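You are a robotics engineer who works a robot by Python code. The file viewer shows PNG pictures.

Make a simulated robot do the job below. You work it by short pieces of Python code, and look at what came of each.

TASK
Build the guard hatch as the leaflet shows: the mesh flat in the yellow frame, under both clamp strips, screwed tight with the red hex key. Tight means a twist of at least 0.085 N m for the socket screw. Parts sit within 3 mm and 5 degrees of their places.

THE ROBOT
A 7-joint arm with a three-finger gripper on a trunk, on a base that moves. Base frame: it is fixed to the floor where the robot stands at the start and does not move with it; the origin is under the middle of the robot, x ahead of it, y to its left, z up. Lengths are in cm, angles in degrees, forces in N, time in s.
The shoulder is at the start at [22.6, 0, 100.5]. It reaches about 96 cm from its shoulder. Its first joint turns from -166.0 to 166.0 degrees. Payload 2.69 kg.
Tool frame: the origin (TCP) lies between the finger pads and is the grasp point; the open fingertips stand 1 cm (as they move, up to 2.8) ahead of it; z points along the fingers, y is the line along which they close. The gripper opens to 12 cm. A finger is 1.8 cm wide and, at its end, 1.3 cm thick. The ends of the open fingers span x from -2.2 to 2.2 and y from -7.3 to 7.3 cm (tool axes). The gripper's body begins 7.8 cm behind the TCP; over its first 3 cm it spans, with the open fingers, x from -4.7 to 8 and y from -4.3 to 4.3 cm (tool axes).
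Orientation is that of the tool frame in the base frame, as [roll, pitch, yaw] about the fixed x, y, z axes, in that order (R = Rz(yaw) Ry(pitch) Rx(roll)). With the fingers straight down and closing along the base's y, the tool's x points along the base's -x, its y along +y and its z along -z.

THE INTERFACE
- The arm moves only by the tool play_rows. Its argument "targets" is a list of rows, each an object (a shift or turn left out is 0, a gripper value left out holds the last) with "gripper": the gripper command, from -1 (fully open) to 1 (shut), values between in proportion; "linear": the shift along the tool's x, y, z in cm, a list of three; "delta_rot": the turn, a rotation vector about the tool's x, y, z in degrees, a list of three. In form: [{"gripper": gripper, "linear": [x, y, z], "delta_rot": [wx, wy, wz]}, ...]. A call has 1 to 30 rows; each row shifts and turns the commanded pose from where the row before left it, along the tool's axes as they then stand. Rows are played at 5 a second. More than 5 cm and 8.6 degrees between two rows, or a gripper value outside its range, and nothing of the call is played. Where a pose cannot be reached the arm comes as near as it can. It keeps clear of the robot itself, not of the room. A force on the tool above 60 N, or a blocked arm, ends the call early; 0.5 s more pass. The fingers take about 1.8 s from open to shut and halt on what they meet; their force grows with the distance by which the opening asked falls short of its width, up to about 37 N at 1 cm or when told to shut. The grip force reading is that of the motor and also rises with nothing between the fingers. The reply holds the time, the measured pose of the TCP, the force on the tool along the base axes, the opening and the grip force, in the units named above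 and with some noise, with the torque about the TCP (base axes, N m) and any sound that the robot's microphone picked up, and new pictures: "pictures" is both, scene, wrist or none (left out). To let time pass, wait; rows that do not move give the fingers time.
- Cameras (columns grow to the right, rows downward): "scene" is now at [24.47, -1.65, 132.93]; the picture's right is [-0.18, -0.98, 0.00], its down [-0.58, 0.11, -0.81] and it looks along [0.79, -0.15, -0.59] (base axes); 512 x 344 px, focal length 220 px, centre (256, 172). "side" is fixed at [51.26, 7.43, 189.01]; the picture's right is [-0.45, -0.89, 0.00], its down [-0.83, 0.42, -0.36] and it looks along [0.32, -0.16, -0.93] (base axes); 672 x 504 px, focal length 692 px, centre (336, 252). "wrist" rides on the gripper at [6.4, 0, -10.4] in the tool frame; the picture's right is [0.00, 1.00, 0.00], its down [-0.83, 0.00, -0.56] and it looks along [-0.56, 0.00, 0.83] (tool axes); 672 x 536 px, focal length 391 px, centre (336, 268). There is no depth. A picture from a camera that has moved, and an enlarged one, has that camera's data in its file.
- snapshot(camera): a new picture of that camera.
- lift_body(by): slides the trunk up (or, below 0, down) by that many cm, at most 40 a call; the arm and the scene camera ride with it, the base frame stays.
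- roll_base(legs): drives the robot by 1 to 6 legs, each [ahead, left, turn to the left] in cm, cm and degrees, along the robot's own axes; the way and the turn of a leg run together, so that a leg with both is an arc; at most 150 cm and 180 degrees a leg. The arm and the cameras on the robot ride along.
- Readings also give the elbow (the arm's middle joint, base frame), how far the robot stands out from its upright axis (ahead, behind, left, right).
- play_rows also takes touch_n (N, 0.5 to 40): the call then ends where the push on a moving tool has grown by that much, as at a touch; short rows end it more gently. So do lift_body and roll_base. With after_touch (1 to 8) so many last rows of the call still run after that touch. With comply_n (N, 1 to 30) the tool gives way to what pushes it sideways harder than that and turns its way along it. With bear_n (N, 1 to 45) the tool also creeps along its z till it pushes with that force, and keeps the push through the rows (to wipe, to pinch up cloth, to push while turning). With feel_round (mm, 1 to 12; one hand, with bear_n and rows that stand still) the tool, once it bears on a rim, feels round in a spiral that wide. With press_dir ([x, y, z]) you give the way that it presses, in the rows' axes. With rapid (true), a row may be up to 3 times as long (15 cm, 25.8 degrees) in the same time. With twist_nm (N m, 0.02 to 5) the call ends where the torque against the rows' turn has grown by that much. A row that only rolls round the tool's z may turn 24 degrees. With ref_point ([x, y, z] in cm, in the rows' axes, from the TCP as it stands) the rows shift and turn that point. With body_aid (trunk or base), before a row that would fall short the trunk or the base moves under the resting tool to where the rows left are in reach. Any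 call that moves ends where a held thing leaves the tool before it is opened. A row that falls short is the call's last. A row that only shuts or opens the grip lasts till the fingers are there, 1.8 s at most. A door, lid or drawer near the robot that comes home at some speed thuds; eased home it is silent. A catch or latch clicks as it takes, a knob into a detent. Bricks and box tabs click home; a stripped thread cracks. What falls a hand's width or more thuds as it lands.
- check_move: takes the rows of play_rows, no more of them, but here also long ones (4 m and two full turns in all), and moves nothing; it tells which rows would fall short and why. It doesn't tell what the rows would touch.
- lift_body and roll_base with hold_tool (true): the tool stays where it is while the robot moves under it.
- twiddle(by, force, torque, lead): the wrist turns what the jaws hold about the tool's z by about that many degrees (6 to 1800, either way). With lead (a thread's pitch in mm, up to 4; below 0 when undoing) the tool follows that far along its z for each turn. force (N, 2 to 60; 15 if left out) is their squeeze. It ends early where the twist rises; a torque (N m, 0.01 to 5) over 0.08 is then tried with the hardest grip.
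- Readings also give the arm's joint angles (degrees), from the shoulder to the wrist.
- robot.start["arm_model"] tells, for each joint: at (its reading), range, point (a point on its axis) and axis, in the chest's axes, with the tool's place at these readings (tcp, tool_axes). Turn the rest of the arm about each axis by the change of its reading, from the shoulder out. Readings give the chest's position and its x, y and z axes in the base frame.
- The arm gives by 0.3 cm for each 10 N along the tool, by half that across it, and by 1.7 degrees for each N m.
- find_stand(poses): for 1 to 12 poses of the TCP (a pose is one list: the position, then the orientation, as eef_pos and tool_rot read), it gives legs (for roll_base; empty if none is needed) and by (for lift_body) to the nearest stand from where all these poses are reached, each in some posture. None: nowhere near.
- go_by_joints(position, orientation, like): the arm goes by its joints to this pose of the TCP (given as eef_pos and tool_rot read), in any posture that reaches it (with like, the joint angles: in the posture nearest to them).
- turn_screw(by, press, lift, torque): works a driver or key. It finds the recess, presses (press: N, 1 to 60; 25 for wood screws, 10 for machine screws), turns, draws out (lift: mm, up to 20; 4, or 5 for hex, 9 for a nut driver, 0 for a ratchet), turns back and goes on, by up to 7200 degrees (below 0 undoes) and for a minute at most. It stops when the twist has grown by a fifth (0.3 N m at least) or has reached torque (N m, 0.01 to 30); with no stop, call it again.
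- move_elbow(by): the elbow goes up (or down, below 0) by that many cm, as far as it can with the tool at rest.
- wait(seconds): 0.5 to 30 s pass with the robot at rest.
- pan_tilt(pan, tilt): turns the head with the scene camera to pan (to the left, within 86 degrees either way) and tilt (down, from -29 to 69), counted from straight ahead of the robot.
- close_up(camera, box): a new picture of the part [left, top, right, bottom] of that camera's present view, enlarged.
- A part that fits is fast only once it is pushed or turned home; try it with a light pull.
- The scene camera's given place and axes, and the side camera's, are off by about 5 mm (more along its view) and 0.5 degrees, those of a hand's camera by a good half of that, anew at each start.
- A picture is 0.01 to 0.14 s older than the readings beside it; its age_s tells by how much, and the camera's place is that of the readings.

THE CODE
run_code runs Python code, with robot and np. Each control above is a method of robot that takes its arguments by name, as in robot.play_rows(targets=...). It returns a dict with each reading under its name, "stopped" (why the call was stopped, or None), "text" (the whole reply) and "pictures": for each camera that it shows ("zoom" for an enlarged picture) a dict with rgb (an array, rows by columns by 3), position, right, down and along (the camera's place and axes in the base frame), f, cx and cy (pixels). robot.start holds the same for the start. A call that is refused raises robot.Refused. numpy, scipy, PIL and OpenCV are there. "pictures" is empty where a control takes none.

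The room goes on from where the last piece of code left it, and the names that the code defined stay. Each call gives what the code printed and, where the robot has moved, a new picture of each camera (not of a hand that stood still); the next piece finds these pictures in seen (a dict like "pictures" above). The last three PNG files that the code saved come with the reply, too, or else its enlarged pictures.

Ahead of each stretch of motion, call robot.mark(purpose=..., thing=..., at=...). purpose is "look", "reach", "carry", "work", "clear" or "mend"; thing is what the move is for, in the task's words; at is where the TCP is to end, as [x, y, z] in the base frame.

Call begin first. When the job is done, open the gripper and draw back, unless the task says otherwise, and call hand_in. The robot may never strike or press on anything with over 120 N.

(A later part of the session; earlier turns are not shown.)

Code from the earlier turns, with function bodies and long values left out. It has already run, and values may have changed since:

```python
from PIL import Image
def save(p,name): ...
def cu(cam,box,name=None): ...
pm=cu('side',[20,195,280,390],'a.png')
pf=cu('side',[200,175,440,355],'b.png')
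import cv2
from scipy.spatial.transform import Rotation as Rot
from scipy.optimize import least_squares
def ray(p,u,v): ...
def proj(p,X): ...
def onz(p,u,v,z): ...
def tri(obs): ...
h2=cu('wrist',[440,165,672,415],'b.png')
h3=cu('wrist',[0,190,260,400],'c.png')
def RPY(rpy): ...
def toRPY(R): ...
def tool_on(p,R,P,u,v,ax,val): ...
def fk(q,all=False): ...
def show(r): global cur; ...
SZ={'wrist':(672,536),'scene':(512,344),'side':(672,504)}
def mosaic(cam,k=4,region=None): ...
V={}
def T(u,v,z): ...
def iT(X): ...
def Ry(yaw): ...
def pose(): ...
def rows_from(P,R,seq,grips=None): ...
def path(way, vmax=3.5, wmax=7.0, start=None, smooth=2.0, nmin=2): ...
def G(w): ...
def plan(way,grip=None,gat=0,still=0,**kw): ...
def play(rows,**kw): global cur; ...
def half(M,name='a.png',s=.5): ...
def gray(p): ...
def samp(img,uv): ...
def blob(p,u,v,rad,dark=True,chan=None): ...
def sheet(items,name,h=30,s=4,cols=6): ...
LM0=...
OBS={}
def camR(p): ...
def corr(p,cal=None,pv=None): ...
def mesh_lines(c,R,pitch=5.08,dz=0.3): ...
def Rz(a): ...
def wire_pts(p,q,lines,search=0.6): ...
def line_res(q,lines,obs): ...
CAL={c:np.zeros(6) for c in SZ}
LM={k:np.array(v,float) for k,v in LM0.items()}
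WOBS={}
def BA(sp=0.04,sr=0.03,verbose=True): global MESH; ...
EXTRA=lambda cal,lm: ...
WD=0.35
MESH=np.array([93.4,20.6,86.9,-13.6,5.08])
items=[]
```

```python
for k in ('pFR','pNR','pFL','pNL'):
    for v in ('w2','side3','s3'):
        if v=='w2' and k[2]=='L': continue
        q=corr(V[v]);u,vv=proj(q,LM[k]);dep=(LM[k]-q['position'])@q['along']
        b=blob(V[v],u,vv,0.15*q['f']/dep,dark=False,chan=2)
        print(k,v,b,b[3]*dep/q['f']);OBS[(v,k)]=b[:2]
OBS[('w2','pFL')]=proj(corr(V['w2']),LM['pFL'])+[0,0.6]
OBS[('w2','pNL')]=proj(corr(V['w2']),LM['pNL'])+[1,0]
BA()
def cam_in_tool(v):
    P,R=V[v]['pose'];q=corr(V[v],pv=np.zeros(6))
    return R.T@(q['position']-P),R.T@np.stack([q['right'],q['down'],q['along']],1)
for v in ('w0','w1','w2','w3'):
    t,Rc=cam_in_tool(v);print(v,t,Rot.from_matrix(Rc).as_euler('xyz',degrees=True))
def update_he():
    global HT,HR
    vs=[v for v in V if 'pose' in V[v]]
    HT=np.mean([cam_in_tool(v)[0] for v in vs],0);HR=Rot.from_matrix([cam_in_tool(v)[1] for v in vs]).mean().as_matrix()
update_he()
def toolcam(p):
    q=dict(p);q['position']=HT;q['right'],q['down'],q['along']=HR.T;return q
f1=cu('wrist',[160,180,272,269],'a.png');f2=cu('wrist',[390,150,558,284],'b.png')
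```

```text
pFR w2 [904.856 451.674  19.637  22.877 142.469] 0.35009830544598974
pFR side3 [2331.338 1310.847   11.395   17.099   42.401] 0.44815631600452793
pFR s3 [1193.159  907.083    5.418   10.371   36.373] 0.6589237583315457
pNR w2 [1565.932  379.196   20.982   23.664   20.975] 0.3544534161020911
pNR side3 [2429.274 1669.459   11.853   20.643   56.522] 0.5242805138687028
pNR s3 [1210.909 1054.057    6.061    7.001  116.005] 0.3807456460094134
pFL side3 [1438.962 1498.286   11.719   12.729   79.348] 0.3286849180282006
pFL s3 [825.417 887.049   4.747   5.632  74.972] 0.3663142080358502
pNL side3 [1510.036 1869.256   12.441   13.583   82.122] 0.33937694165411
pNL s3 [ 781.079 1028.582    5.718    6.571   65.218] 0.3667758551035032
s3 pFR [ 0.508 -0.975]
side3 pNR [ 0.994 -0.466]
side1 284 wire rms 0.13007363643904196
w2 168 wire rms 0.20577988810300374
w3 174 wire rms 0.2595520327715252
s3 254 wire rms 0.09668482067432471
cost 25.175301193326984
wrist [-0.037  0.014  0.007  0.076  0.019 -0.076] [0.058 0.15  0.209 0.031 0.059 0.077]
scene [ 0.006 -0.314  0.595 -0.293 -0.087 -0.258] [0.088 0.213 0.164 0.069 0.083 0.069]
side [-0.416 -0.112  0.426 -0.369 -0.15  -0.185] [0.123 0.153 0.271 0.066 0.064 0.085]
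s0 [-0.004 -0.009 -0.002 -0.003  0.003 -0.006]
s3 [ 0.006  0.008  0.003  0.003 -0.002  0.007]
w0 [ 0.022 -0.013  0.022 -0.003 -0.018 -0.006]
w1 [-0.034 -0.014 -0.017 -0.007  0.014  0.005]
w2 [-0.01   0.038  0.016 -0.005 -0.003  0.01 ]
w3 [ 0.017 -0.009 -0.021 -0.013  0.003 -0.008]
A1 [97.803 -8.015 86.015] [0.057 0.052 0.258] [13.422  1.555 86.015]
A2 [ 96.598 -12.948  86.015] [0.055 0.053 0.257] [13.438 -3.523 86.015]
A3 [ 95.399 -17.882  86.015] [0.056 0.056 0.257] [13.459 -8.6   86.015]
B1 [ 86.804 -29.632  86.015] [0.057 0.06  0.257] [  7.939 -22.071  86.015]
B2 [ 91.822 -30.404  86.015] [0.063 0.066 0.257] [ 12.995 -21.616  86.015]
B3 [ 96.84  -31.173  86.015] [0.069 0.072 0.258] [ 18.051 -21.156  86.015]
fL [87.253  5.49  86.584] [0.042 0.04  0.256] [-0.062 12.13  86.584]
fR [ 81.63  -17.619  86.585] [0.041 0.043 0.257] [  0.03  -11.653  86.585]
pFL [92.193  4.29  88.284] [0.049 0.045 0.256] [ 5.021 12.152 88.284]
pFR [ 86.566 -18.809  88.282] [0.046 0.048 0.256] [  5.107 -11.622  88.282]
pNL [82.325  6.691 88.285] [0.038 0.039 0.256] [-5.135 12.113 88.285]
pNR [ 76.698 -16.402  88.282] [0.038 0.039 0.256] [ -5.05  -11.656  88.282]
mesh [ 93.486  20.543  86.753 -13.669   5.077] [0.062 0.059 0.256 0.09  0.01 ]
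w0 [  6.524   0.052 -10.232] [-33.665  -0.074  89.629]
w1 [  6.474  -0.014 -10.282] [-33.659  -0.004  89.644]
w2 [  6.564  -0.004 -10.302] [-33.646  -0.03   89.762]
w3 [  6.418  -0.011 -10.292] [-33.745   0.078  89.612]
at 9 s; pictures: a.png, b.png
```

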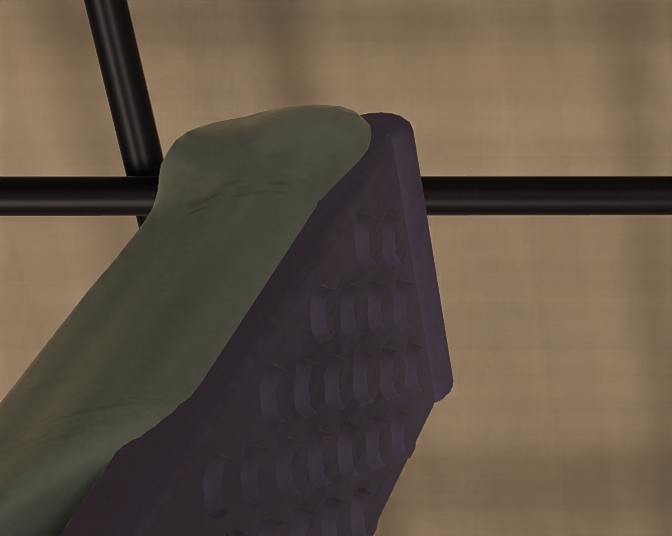

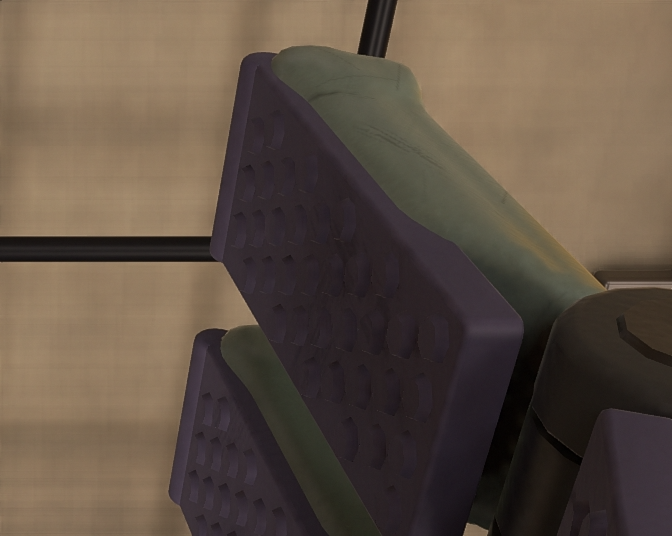

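```python
def slopes(p,u,v):
    o,d=ray(toolcam(p),u,v);return d[:2]/d[2]
pts=[(f1,410,114,0.9,-1),(f1,455,401,-0.9,-1),(f2,243,53,2.2,1),(f2,208,260,0.4,1),(f2,196,330,-0.4,1),(f2,167,502,-2.2,1)]
A=[];b=[]
for p,u,v,x,s in pts:
    sl_=slopes(p,u,v);D=(s*3.74-HT[1])/sl_[1]
    print(x,sl_,'z',D+HT[2],'x',HT[0]+sl_[0]*D)
    A.append([1,sl_[0]]);b.append(x)
print(np.linalg.lstsq(np.array(A),np.array(b),rcond=None)[0],HT)
print('open')
for p,u,v,x,s in [(h3,375,70,.9,-1),(h3,410,198,-.9,-1),(h2,385,32,2.2,1),(h2,350,150,.4,1),(h2,337,190,-.4,1),(h2,308,289,-2.2,1)]:
    sl_=slopes(p,u,v);D=(s*5.985-HT[1])/sl_[1]
    print(x,sl_,'z',D+HT[2],'x',HT[0]+sl_[0]*D)
a=cu('scene',[95,165,180,222],'a.png');a['cam']='scene'
b_=cu('side',[80,205,192,289],'b.png');b_['cam']='side'
```

```text
0.9 [-0.44  -0.293] z 2.4850913168100828 x 0.8839631793666216
-0.9 [-0.592 -0.294] z 2.479144439320743 x -1.0582732032289925
2.2 [-0.336  0.301] z 2.128443514555048 x 2.3219683243919533
0.4 [-0.485  0.301] z 2.1113547222242914 x 0.4855173151116521
-0.4 [-0.541  0.301] z 2.1098308738602984 x -0.20594580380988692
-2.2 [-0.693  0.302] z 2.0902009660642857 x -2.0707595309333895
[ 6.332 12.308] [  6.495   0.006 -10.277]
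open
0.9 [-0.498 -0.532] z 0.9808312726429129 x 0.8930336652437401
-0.9 [-0.668 -0.535] z 0.9268788359448088 x -0.9891044303186023
2.2 [-0.38   0.542] z 0.7515930983036974 x 2.2995792593010895
0.4 [-0.548  0.544] z 0.7221746533350615 x 0.47087942754936574
-0.4 [-0.611  0.543] z 0.743186821053099 x -0.24220706877442044
-2.2 [-0.787  0.545] z 0.703820095005149 x -2.150109827247566
at 9 s; pictures: a.png, b.png
```

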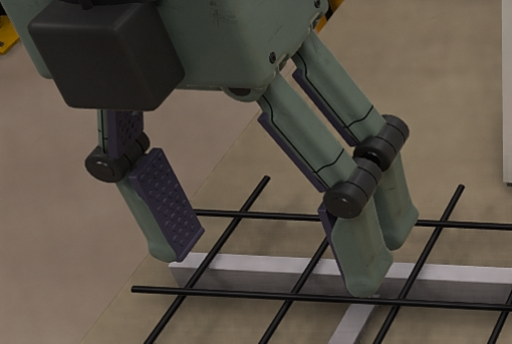

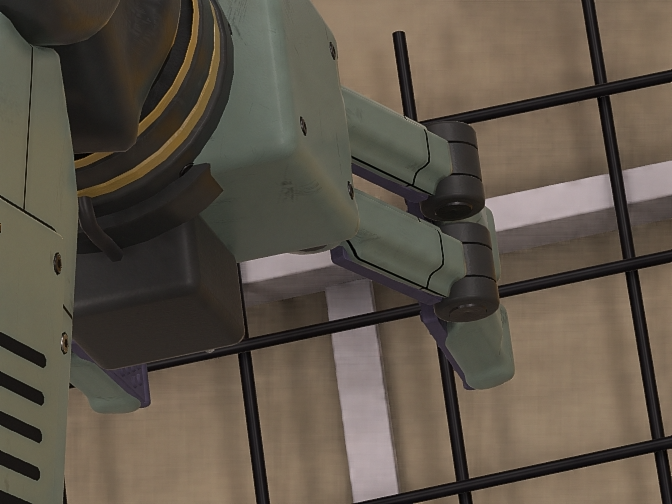

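```python
HT=np.array([6.48,-0.045,-10.28])
def tipz(w): return 2.64-5.8+np.sqrt(5.8**2-(w/2-1.785)**2)
def est_pose(p):
    q=corr(p);Rc=np.stack([q['right'],q['down'],q['along']],1);R=Rc@HR.T
    return q['position']-R@HT,R
def fit_mesh(p,c,R,search=0.5):
    # mesh pose in the tool frame
    q=toolcam(p);gray(p)
    for it in range(2):
        o=wire_pts(p,q,mesh_lines(c,R,5.077,WD),search if it==0 else 0.15)
        f=lambda x:line_res(q,mesh_lines(c+x[:3],R@Rot.from_rotvec(x[3:],degrees=True).as_matrix(),5.077,WD),o)
        s=least_squares(f,np.zeros(6),loss='cauchy',f_scale=1.0)
        c=c+s.x[:3];R=R@Rot.from_rotvec(s.x[3:],degrees=True).as_matrix()
    print('mesh fit n',len(o),sorted({k for k,_,_ in o}),'rms',np.median(np.abs(s.fun))*1.48,'c',c,'rot',Rot.from_matrix(R@Ry(0)).as_rotvec(degrees=True))
    return c,R
WD=0.335
Pe,Re=est_pose(V['w3']);print(Pe,toRPY(Re))
Mc=MESH[:3].copy();MR=Rz(MESH[3])
c,R=fit_mesh(V['w3'],Re.T@(Mc-Pe),Re.T@MR)
Pg=Mc+MR@np.array([2.54,0,0]);Pg[2]=88.62;Rg=Ry(MESH[3])
robot.mark(purpose='reach',thing='mesh',at=[float(x) for x in Pg])
r=play(plan([(Pg+[0,0,1.5],Rg)],start=(Pe,Re),vmax=2.0))
def look(name,k=4,region=[0,0,672,400]):
    V[name]=mosaic('wrist',k=k,region=region);V[name]['pose']=pose();return V[name]
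p=look('w4');Pe,Re=est_pose(p);print(Pe,toRPY(Re),Pg)
c,R=fit_mesh(p,Re.T@(Mc-Pe),Re.T@MR);print('pred',Re.T@(Mc-Pe))
half(p)
```

```text
[95.742 19.594 95.379] [-180.       0.066  -14.058]
mesh fit n 175 ['C0', 'C2', 'C3', 'L0', 'L1', 'L2', 'L3'] rms 0.16644071021468568 c [-2.412 -0.372  8.62 ] rot [ 0.011  0.062 -0.394]
time_s: 10.2 | eef_pos: [96.12, 19.8, 90.22] | tool_rot: [-179.8, 0.0, -13.5] | ft_force: [-0.8, 0.9, -0.1] | wrist_torque: [0.01, -0.01, -0.02] | gripper_width: 7.48 | gripper_force: 0.1 | joint angles: [-74.2, 104.7, 82.8, 99.4, 74.5, 94.5, -12.9] | elbow: [62.26, 32.88, 110.08] | joints allow a turn about the tool's z of: [180.0, -130.0] | STOP: None
[96.007 19.906 90.358] [-179.794   -0.037  -13.53 ] [95.954 19.943 88.62 ]
mesh fit n 182 ['C0', 'C1', 'C2', 'C3', 'L0', 'L1', 'L2', 'L3'] rms 0.3082833274127326 c [-2.573 -0.007  3.567] rot [-0.156  0.031  0.117]
pred [-2.603 -0.016  3.603]
at 10 s; pictures: scene, wrist, side, a.png
```

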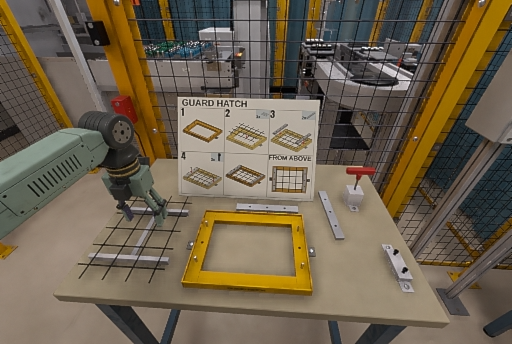

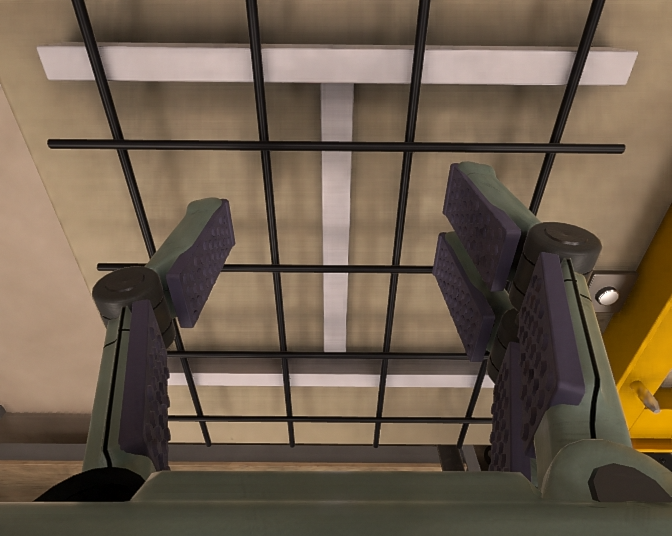

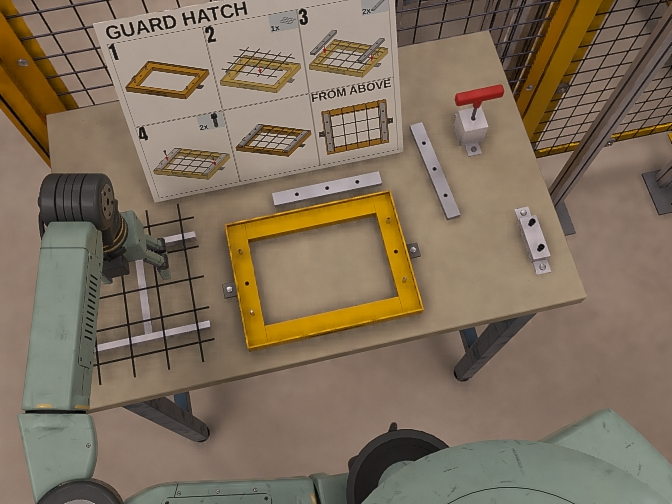

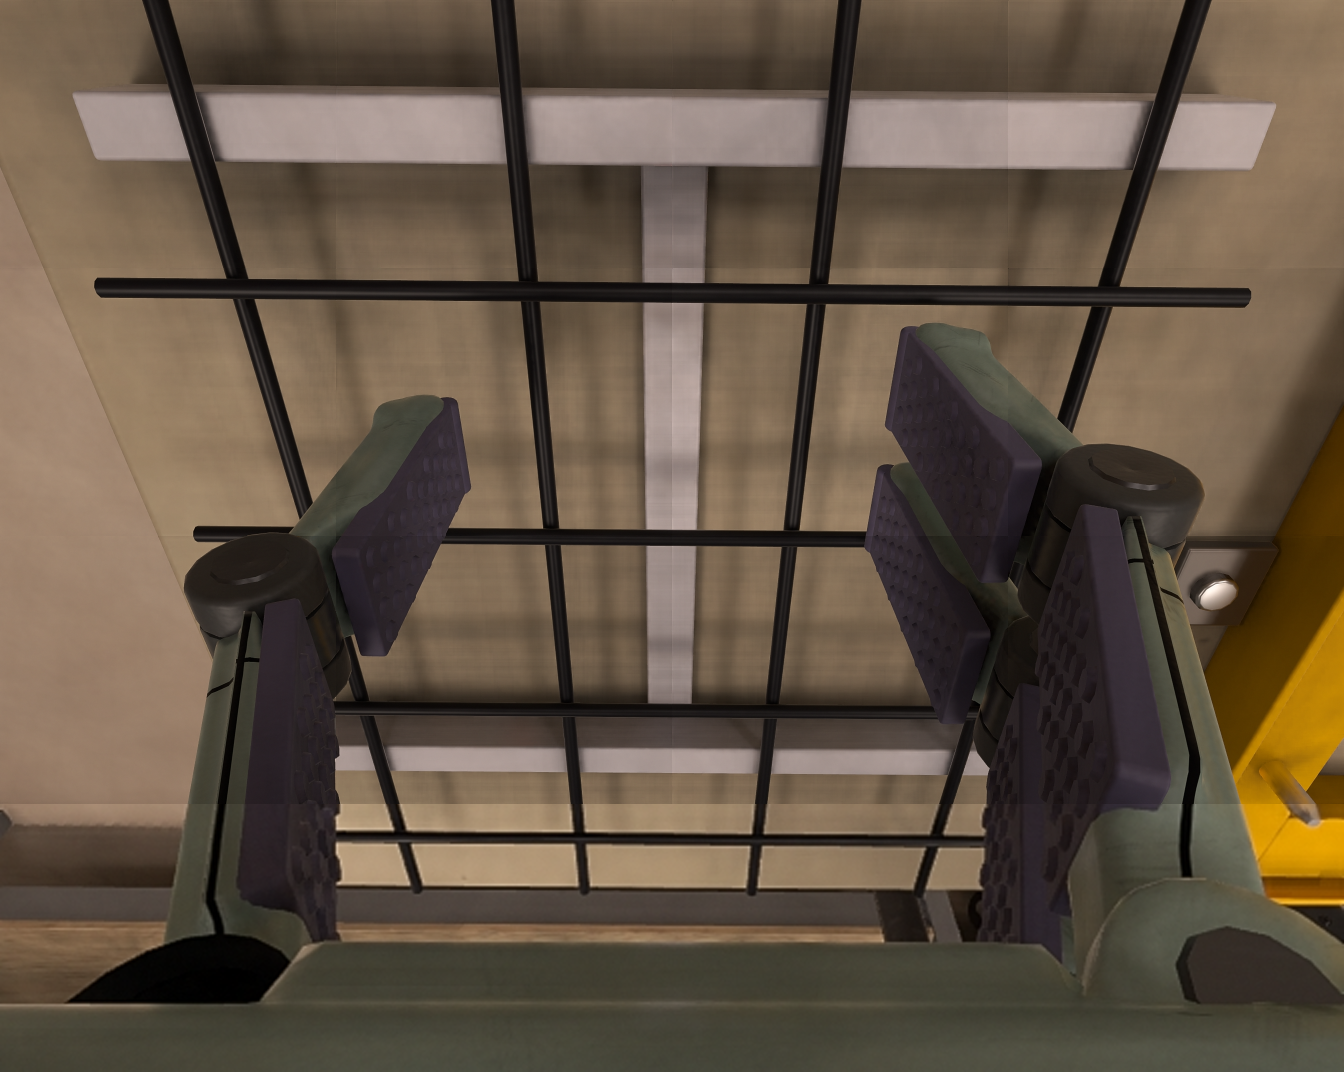

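```python
r=play([{'linear':[-0.02,0,0.85]},{'linear':[-0.01,0,0.85]}],touch_n=4)
if not r['stopped']:
    r=play([{'gripper':G(4.4)}])
p=look('w5');Pe,Re=est_pose(p);print(Pe,toRPY(Re),Pg)
c,R=fit_mesh(p,Re.T@(Mc-Pe),Re.T@MR);print('pred',Re.T@(Mc-Pe))
half(p)
```

```text
time_s: 11.3 | eef_pos: [96.14, 19.5, 88.51] | tool_rot: [-179.9, -0.1, -13.5] | ft_force: [-0.3, 0.4, 1.1] | wrist_torque: [0.0, 0.02, 0.0] | gripper_width: 7.48 | gripper_force: 0.1 | joint angles: [-74.1, 103.5, 84.2, 100.3, 75.8, 93.1, -13.4] | elbow: [62.2, 32.87, 109.19] | joints allow a turn about the tool's z of: [180.0, -150.0] | STOP: None
time_s: 12.3 | eef_pos: [96.14, 19.5, 88.51] | tool_rot: [-179.9, -0.1, -13.5] | ft_force: [-0.1, 1.1, -0.2] | mean force: [0.14, 0.18, 0.12] | wrist_torque: [0.0, -0.01, -0.01] | gripper_width: 5.39 | gripper_force: 33.8 | joint angles: [-74.2, 103.5, 84.2, 100.3, 75.8, 93.1, -13.4] | elbow: [62.2, 32.87, 109.19] | joints allow a turn about the tool's z of: [180.0, -150.0] | STOP: None
[96.163 19.785 88.576] [-179.794    0.039  -13.491] [95.954 19.943 88.62 ]
mesh fit n 139 ['C0', 'C1', 'C2', 'C3', 'L0', 'L1', 'L2', 'L3'] rms 0.4659108244585956 c [-2.677 -0.005  1.803] rot [-0.14   0.009  0.041]
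pred [-2.779 -0.106  1.826]
at 12 s; pictures: scene, wrist, side, a.png
```

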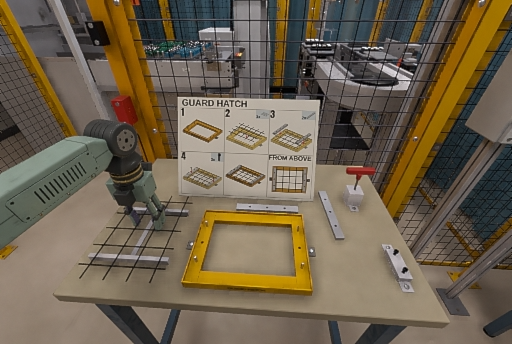

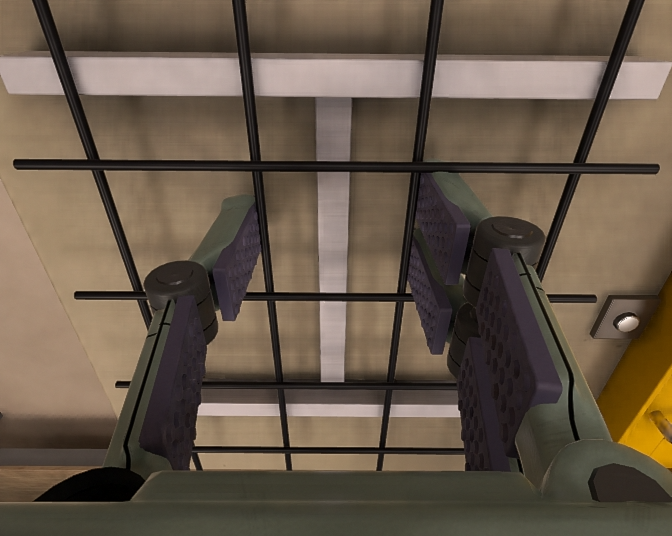

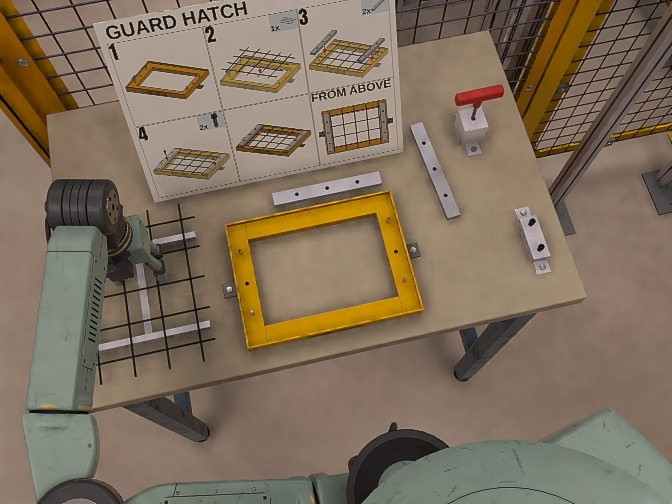

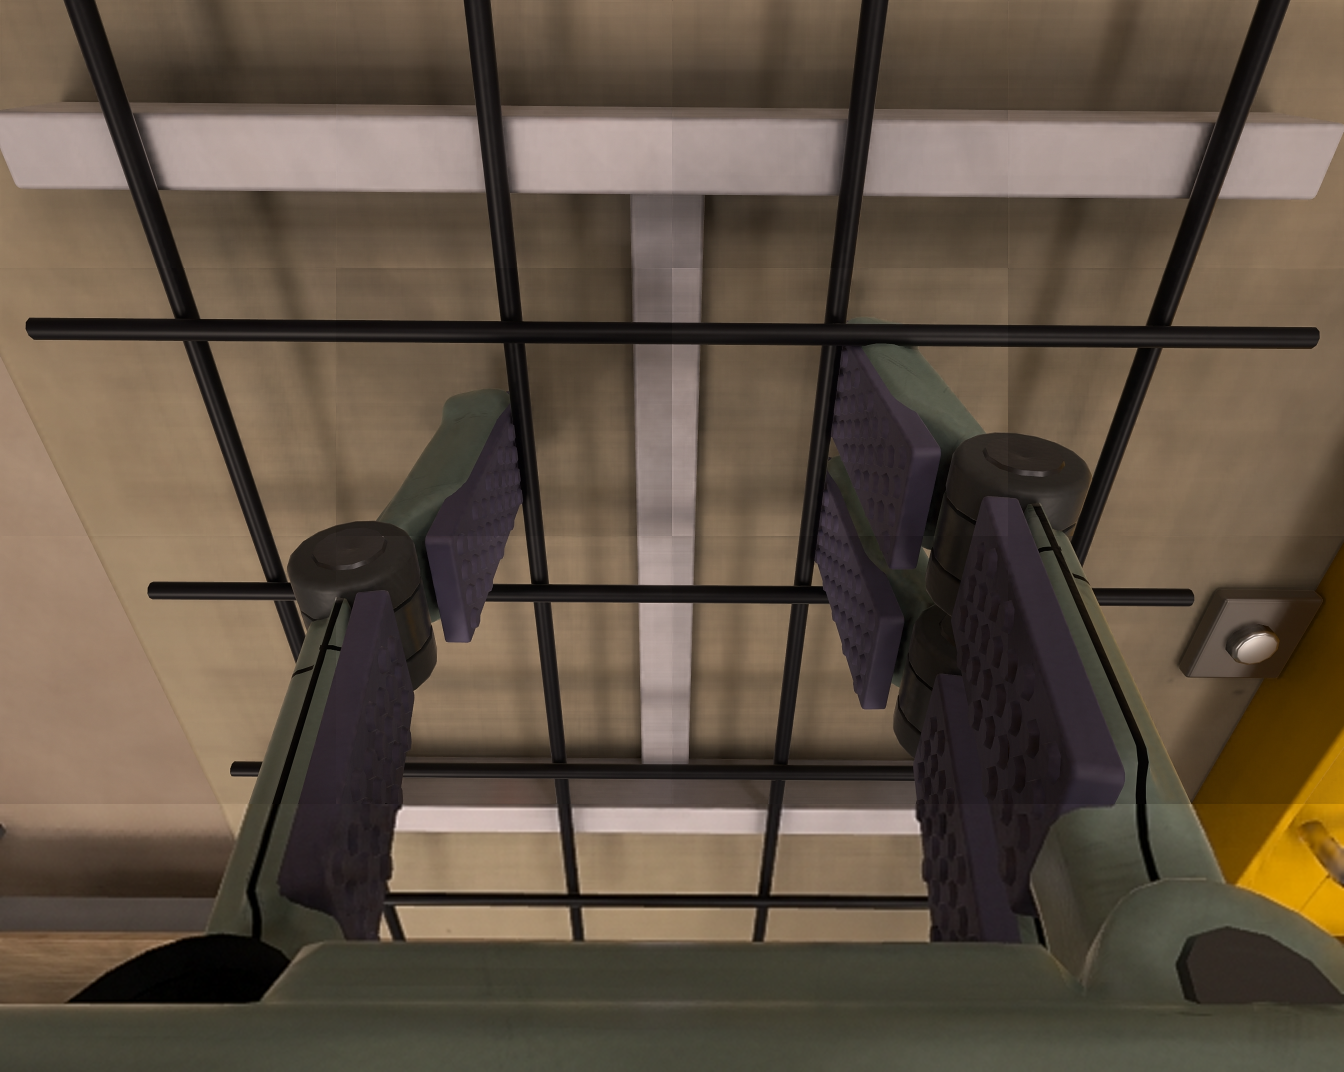

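```python
FC=np.mean([LM[k] for k in ('fL','fR')],0);d=LM['fL']-LM['fR'];FA=np.degrees(np.arctan2(d[1],d[0]))-90
print(FC,FA,np.mean([LM[k] for k in ('pFL','pFR','pNL','pNR')],0))
TH=np.radians(FA);U=np.array([np.cos(TH),np.sin(TH),0]);Vv=np.array([-np.sin(TH),np.cos(TH),0]);O=np.array([FC[0],FC[1],0])
q=corr(V['w2'])
for uv in [(568,361),(1905,205),(974,1526),(1800,1470)]: print('outer lip',iT(onz(q,*uv,87.35)))
pm['cam']='side';q=corr(pm)
for uv in [(208,490),(163,74),(474,431),(408,23)]: print('long end',MR.T@(onz(q,*uv,86.75)-Mc))
for uv in [(129,123),(450,58),(161,447),(503,372)]: print('cross end',MR.T@(onz(q,*uv,87.09)-Mc))
mc_t,mR_t=c,R
def tool_for(Xw,Rw,ct,Rt):
    Rn=Rw@Rt.T;return Xw-Rn@ct,Rn
MRf=Rz(FA-90)
Pt,Rt=tool_for(T(0,0,86.753),MRf,mc_t,mR_t);print(Pt,toRPY(Rt))
robot.mark(purpose='carry',thing='mesh',at=[float(x) for x in Pt])
rows=plan([(Pe+[0,0,5.5],Re),(Pt+[0,0,6.5],Rt),(Pt+[0,0,2.4],Rt)],start=(Pe,Re),vmax=2.5,wmax=6)
print(len(rows),robot.check_move(targets=rows)['text'])
r=play(rows)
p=look('w6');Pe,Re=est_pose(p);print(Pe,toRPY(Re))
c,R=fit_mesh(p,mc_t,mR_t);print('mesh in frame',iT(Pe+Re@c),Rot.from_matrix(Re@R@MRf.T).as_rotvec(degrees=True))
half(p)
```

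```text
[84.442 -6.065 86.585] -13.676620660862383 [84.445 -6.057 88.283]
outer lip [ 10.203 -13.554  87.35 ]
outer lip [-10.216 -13.588  87.35 ]
outer lip [10.198 13.481 87.35 ]
outer lip [-10.247  13.534  87.35 ]
long end [-13.088   7.614  -0.003]
long end [13.151  7.612 -0.003]
long end [-13.102  -7.636  -0.003]
long end [13.211 -7.638 -0.003]
cross end [10.197  9.847  0.337]
cross end [10.114 -9.874  0.337]
cross end [-10.128   9.869   0.337]
cross end [-10.15   -9.861   0.337]
[83.802 -8.664 88.555] [-179.86     0.009 -103.636]
21 every row is in reach
time_s: 16.9 | eef_pos: [83.56, -8.6, 90.97] | tool_rot: [-179.6, -0.2, -103.6] | ft_force: [-0.4, 0.3, -1.9] | wrist_torque: [-0.06, 0.0, 0.01] | gripper_width: 5.39 | gripper_force: 33.5 | joint angles: [-52.7, 103.0, 71.6, 128.9, 68.6, 95.2, 24.4] | elbow: [73.54, 25.58, 109.8] | joints allow a turn about the tool's z of: [150.0, -200.0] | STOP: None
[83.638 -8.575 90.945] [-179.546   -0.237 -103.593]
mesh fit n 129 ['C0', 'C1', 'C2', 'C3', 'L1', 'L2', 'L3'] rms 0.38653675175309216 c [-2.679 -0.002  1.807] rot [-0.099  0.031  0.047]
mesh in frame [-0.175  0.043 89.127] [-0.344 -0.282  0.038]
at 17 s; pictures: scene, wrist, side, a.png
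```

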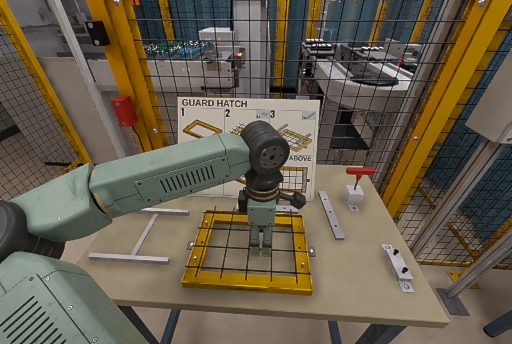

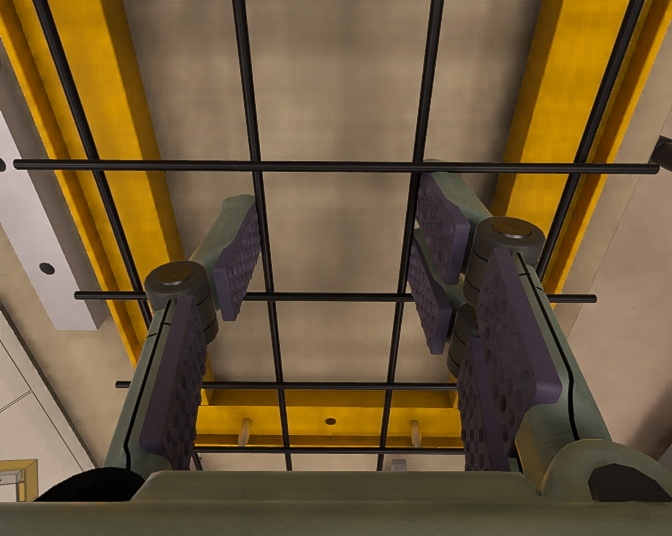

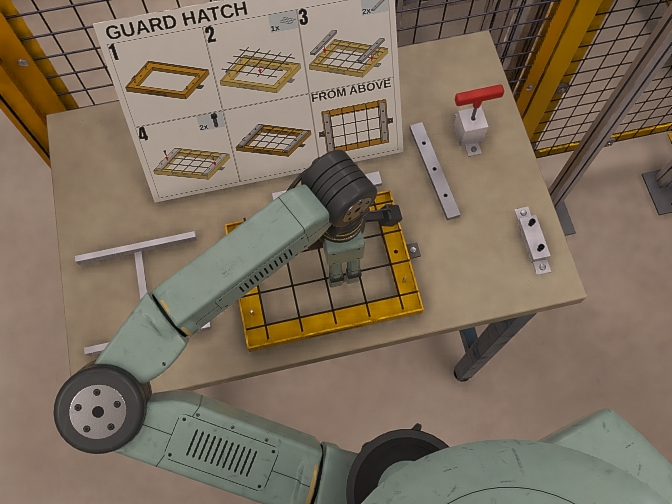

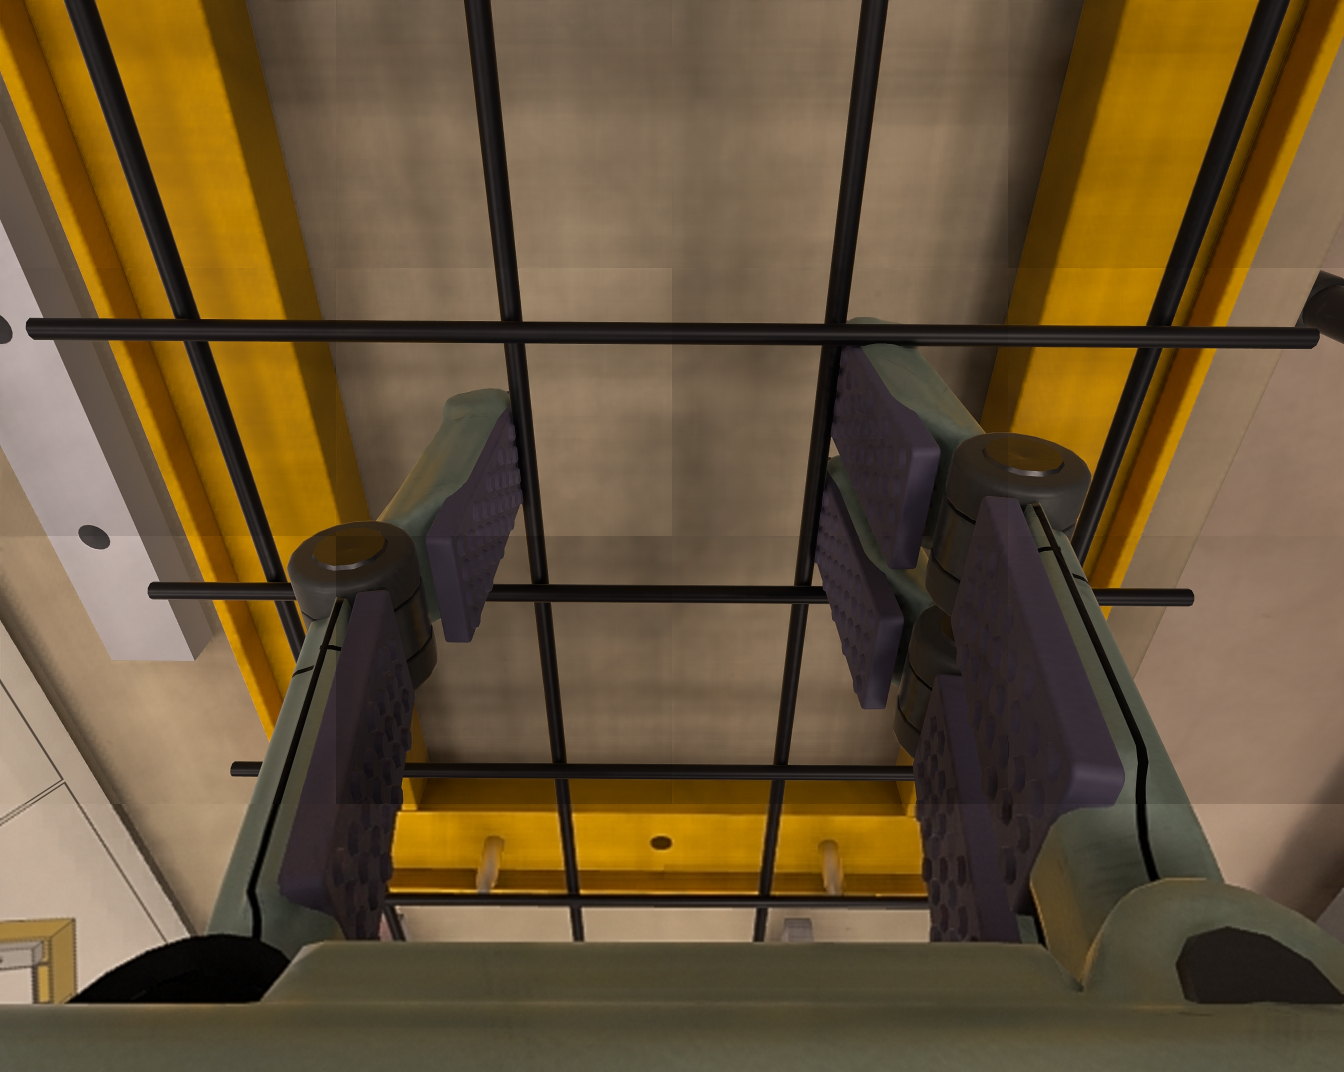

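```python
def find_holes(names,P=None,R=None,cam='wrist',pts=None,rad=0.35):
    base=robot.snapshot(camera=cam)['pictures'][cam];base['cam']=cam;q=corr(base);W,H=SZ[cam];out=[]
    for k in names:
        X=LM[k] if pts is None else pts[k]
        u,v=proj(q,X)
        if not(8<u<W-8 and 8<v<H-8): print('out',k);continue
        x0=min(max(u-W/12,0),W-W/6);y0=min(max(v-H/12,0),H-H/6)
        z=cu(cam,[x0,y0,x0+W/6,y0+H/6]);z['cam']=cam;qz=corr(z);uz,vz=proj(qz,X)
        rr=0.85*rad*z['f']/((X-qz['position'])@qz['along'])
        b=blob(z,uz,vz,rr)
        if b is not None: b=blob(z,b[0],b[1],rr)
        if b is None: print('miss',k);continue
        out.append((k,z,b))
    return out
def circ_center(q,X,rad=0.35,Rm=np.eye(3)):
    a=np.linspace(0,2*np.pi,24,endpoint=False)
    uv=proj(q,X+rad*np.stack([np.cos(a),np.sin(a),0*a],1)@Rm.T)
    return np.array(cv2.fitEllipse(uv.astype(np.float32))[0])
def wcam(p,P,R):
    q=dict(p);q['position']=P+R@HT;q['right'],q['down'],q['along']=(R@HR).T;return q
def locate_mesh(p):
    Pe,Re=est_pose(p);c,R=fit_mesh(p,mc_t,mR_t)
    hs=find_holes(['A1','fL'])
    sd=mosaic('side',k=6,region=[230,190,440,350]);sc=mosaic('scene',k=4,region=[180,200,320,300])
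    L=mesh_lines(Pe+Re@c,Re@R,5.077,WD);ob=[]
    for m in (sd,sc):
        gray(m);ob.append((corr(m),wire_pts(m,corr(m),L,0.3)))
    def un(x): return Pe+x[:3],Rot.from_rotvec(x[3:],degrees=True).as_matrix()@Re
    def f(x,use):
        P,RR=un(x);res=[x/[.15,.15,.15,.1,.1,.1]]
        if 'w' in use:
            for k,z,b in hs: res.append((circ_center(wcam(z,P,RR),LM[k])-b[:2])/1.0)
        if 's' in use:
            L=mesh_lines(P+RR@c,RR@R,5.077,WD)
            for (q,o),sg in zip(ob,(2,4)): res.append(line_res(q,L,o)/sg)
        return np.concatenate(res)
    for use in ('','w','s','ws'):
        s=least_squares(f,np.zeros(6),args=(use,),loss='soft_l1',jac=lambda x,use:np.stack([(f(x+e,use)-f(x-e,use))/0.02 for e in np.eye(6)*0.01],1))
        P,RR=un(s.x)
        print(use or '-',s.x,'cost %.1f'%s.cost,'mesh',iT(P+RR@c),Rot.from_matrix(RR@R@MRf.T).as_rotvec(degrees=True))
    print([len(o) for q,o in ob])
    Image.fromarray(sd['rgb'][1100:2150,1300:2600]).save('a.png')
    return P,RR,c,R
Pe,Re,c,R=locate_mesh(p)
```

```text
mesh fit n 129 ['C0', 'C1', 'C2', 'C3', 'L1', 'L2', 'L3'] rms 0.38653675175309216 c [-2.679 -0.002  1.807] rot [-0.099  0.031  0.047]
- [0. 0. 0. 0. 0. 0.] cost 0.0 mesh [-0.175  0.043 89.127] [-0.344 -0.282  0.038]
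w [-0.067  0.006  0.082 -0.013 -0.018  0.03 ] cost 0.3 mesh [-0.242  0.033 89.209] [-0.357 -0.3    0.068]
s [-0.02  -0.011  0.029  0.014  0.025  0.011] cost 20.9 mesh [-0.193  0.028 89.156] [-0.33  -0.257  0.049]
ws [-0.034 -0.001  0.073  0.05   0.054  0.068] cost 23.8 mesh [-0.213  0.035 89.202] [-0.293 -0.228  0.106]
[136, 165]
at 17 s; pictures: a.png
```

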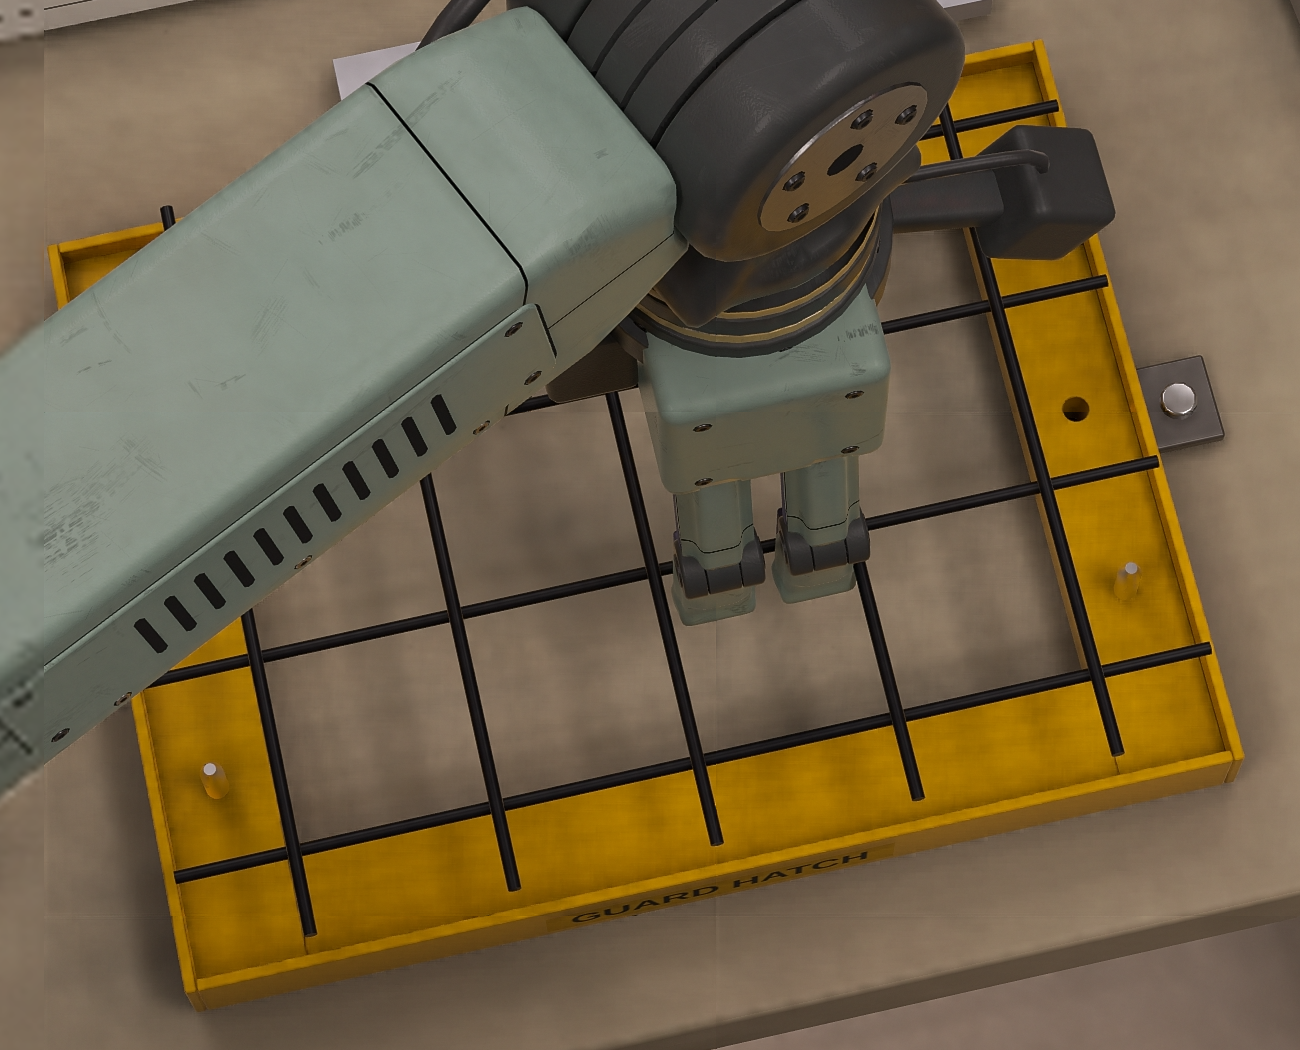

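```python
Pt,Rt=tool_for(T(0,0,87.7),MRf,c,R)
r=play(plan([(Pt,Rt)],start=(Pe,Re),vmax=1.0))
p=look('w7');Pe,Re,c,R=locate_mesh(p)
```

```text
time_s: 18.8 | eef_pos: [83.95, -8.81, 89.57] | tool_rot: [179.9, 0.2, -104.0] | ft_force: [-0.4, 0.1, -0.4] | wrist_torque: [-0.04, -0.01, -0.02] | gripper_width: 5.39 | gripper_force: 33.1 | joint angles: [-52.1, 102.3, 73.8, 129.0, 70.2, 94.7, 24.9] | elbow: [73.79, 25.46, 109.05] | joints allow a turn about the tool's z of: [150.0, -200.0] | STOP: None
mesh fit n 131 ['C0', 'C1', 'C2', 'C3', 'L0', 'L1', 'L2', 'L3'] rms 0.41437681589046477 c [-2.677 -0.002  1.805] rot [-0.142  0.049  0.036]
- [0. 0. 0. 0. 0. 0.] cost 0.0 mesh [ 0.075  0.075 87.766] [ 0.178  0.192 -0.408]
w [-0.083  0.002  0.063  0.005 -0.001  0.007] cost 0.2 mesh [-0.007  0.058 87.829] [ 0.183  0.191 -0.401]
s [ 0.039 -0.018 -0.05   0.004 -0.027  0.   ] cost 43.1 mesh [ 0.118  0.067 87.716] [ 0.183  0.166 -0.408]
ws [ 0.022 -0.005  0.001  0.221  0.103  0.129] cost 55.6 mesh [ 0.087  0.082 87.776] [ 0.399  0.296 -0.279]
[136, 187]
at 19 s; pictures: scene, wrist, side, a.png
```

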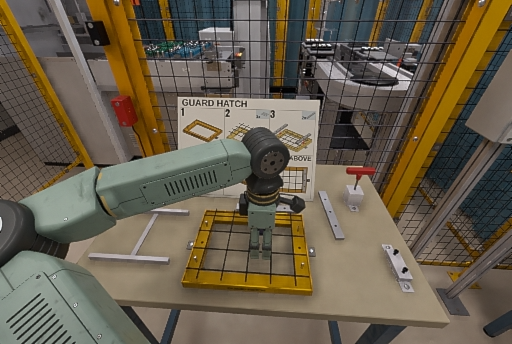

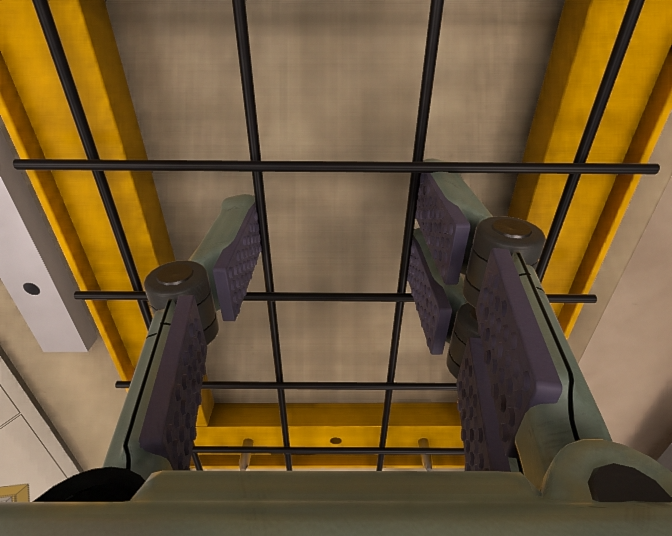

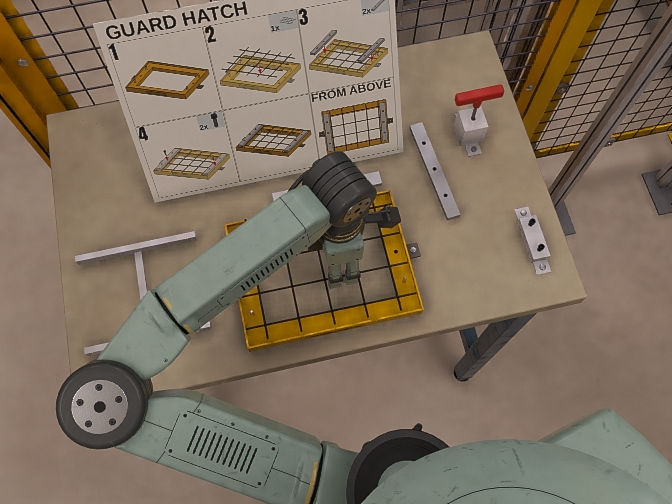

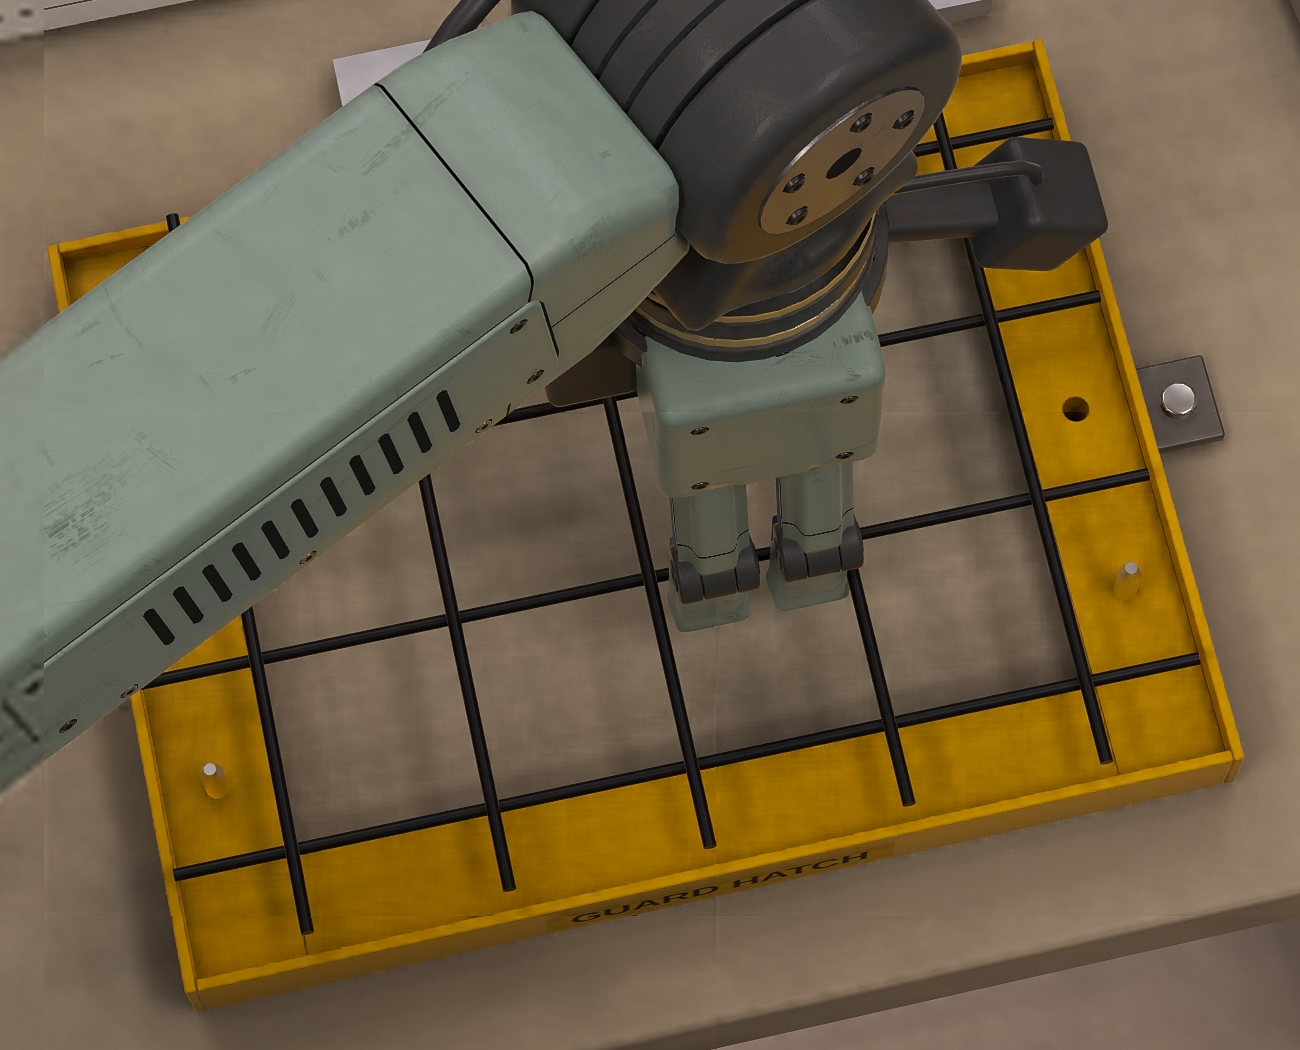

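```python
def njac(f,n,h=0.01): return lambda x,*a:np.stack([(f(x+e,*a)-f(x-e,*a))/(2*h) for e in np.eye(n)*h],1)
def locate_mesh(p):
    global sd
    Pe,Re=est_pose(p);c,R=fit_mesh(p,mc_t,mR_t)
    hs=find_holes(['A1','fL'])
    sd=mosaic('side',k=6,region=[230,190,440,350]);sc=mosaic('scene',k=4,region=[180,200,320,300])
    L=mesh_lines(Pe+Re@c,Re@R,5.077,WD);ob=[]
    for m in (sd,sc):
        gray(m);ob.append((corr(m),wire_pts(m,corr(m),L,0.3)))
    for cam in ('side','scene'):
        for k,z,b in find_holes(['fR','B1','B3'],cam=cam): print(cam,k,circ_center(corr(z),LM[k])-b[:2])
    def un(x): return Pe+x[:3],Rot.from_rotvec(x[3:],degrees=True).as_matrix()@Re
    def f(x,use):
        P,RR=un(x);res=[x/[.15,.15,.15,.03,.03,.03]]
        if 'w' in use:
            for k,z,b in hs: res.append((circ_center(wcam(z,P,RR),LM[k])-b[:2])/1.0)
        L=mesh_lines(P+RR@c,RR@R,5.077,WD)
        if 's' in use: res.append(line_res(ob[0][0],L,ob[0][1])/2)
        if 'h' in use: res.append(line_res(ob[1][0],L,ob[1][1])/4)
        return np.concatenate(res)
    for use in ('','w','s','h','ws'):
        s=least_squares(f,np.zeros(6),args=(use,),loss='soft_l1',jac=njac(f,6))
        P,RR=un(s.x)
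        print(use or '-',s.x,'cost %.1f'%s.cost,'mesh',iT(P+RR@c),Rot.from_matrix(RR@R@MRf.T).as_rotvec(degrees=True))
    Image.fromarray(sd['rgb'][1700:2150,1300:2600]).save('a.png')
    return P,RR,c,R
p=look('w7');Pe,Re,c,R=locate_mesh(p)
print(V['s3']['position'],seen['scene']['position'],seen['scene']['along'],V['s3']['along'])
def overlay(p,q,segs,box,name,s=2):
    x0,y0,x1,y1=box
    img=cv2.resize(np.asarray(p['rgb']).astype(np.uint8)[y0:y1,x0:x1],None,fx=s,fy=s,interpolation=cv2.INTER_CUBIC)
    for sg in segs:
        uv=(proj(q,np.array(sg))-[x0,y0])*s-0.5
        cv2.polylines(img,[np.round(uv*16).astype(np.int32)],False,(0,255,255),1,cv2.LINE_AA,4)
    if name: Image.fromarray(img).save(name)
    return img
def rect(a,b,z): return [T(a,b,z),T(a,-b,z),T(-a,-b,z),T(-a,b,z),T(a,b,z)]
segs=[rect(10.0,13.3,86.585),rect(10.0,13.3,87.35),rect(10.25,13.55,87.35)]
ims=[overlay(V['w2'],corr(V['w2']),segs,b,None,3) for b in ([540,320,740,470],[1750,170,1950,320])]
ims2=[overlay(V['side3'],corr(V['side3']),segs,b,None,3) for b in ([1310,1290,1510,1440],[2380,1760,2580,1910])]
Image.fromarray(np.vstack([np.hstack(ims),np.hstack(ims2)])).save('b.png')
```

```text
mesh fit n 134 ['C0', 'C1', 'C2', 'C3', 'L0', 'L1', 'L2', 'L3'] rms 0.37605662086355957 c [-2.677 -0.002  1.804] rot [-0.143  0.046  0.035]
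side fR [-0.447  0.273]
side B1 [-0.145  0.162]
side B3 [-0.022  0.074]
scene fR [-0.415  0.161]
scene B1 [-0.205  0.118]
scene B3 [-0.364  0.164]
- [0. 0. 0. 0. 0. 0.] cost 0.0 mesh [ 0.075  0.075 87.766] [ 0.182  0.193 -0.408]
w [-0.084  0.003  0.064  0.    -0.     0.001] cost 0.2 mesh [-0.008  0.059 87.83 ] [ 0.182  0.192 -0.407]
s [ 0.01  -0.008  0.056  0.001 -0.001 -0.001] cost 40.5 mesh [ 0.087  0.07  87.822] [ 0.183  0.192 -0.409]
h [-0.039  0.002  0.015  0.001 -0.001 -0.002] cost 0.3 mesh [ 0.036  0.068 87.781] [ 0.183  0.192 -0.41 ]
ws [ 0.005 -0.002  0.051  0.017  0.064  0.028] cost 57.5 mesh [ 0.078  0.075 87.817] [ 0.198  0.256 -0.38 ]
[ 51.73  -1.51 132.96] [ 51.74  -1.5  132.96] [ 0.792 -0.144 -0.593] [ 0.792 -0.144 -0.593]
at 19 s; pictures: a.png, b.png
```

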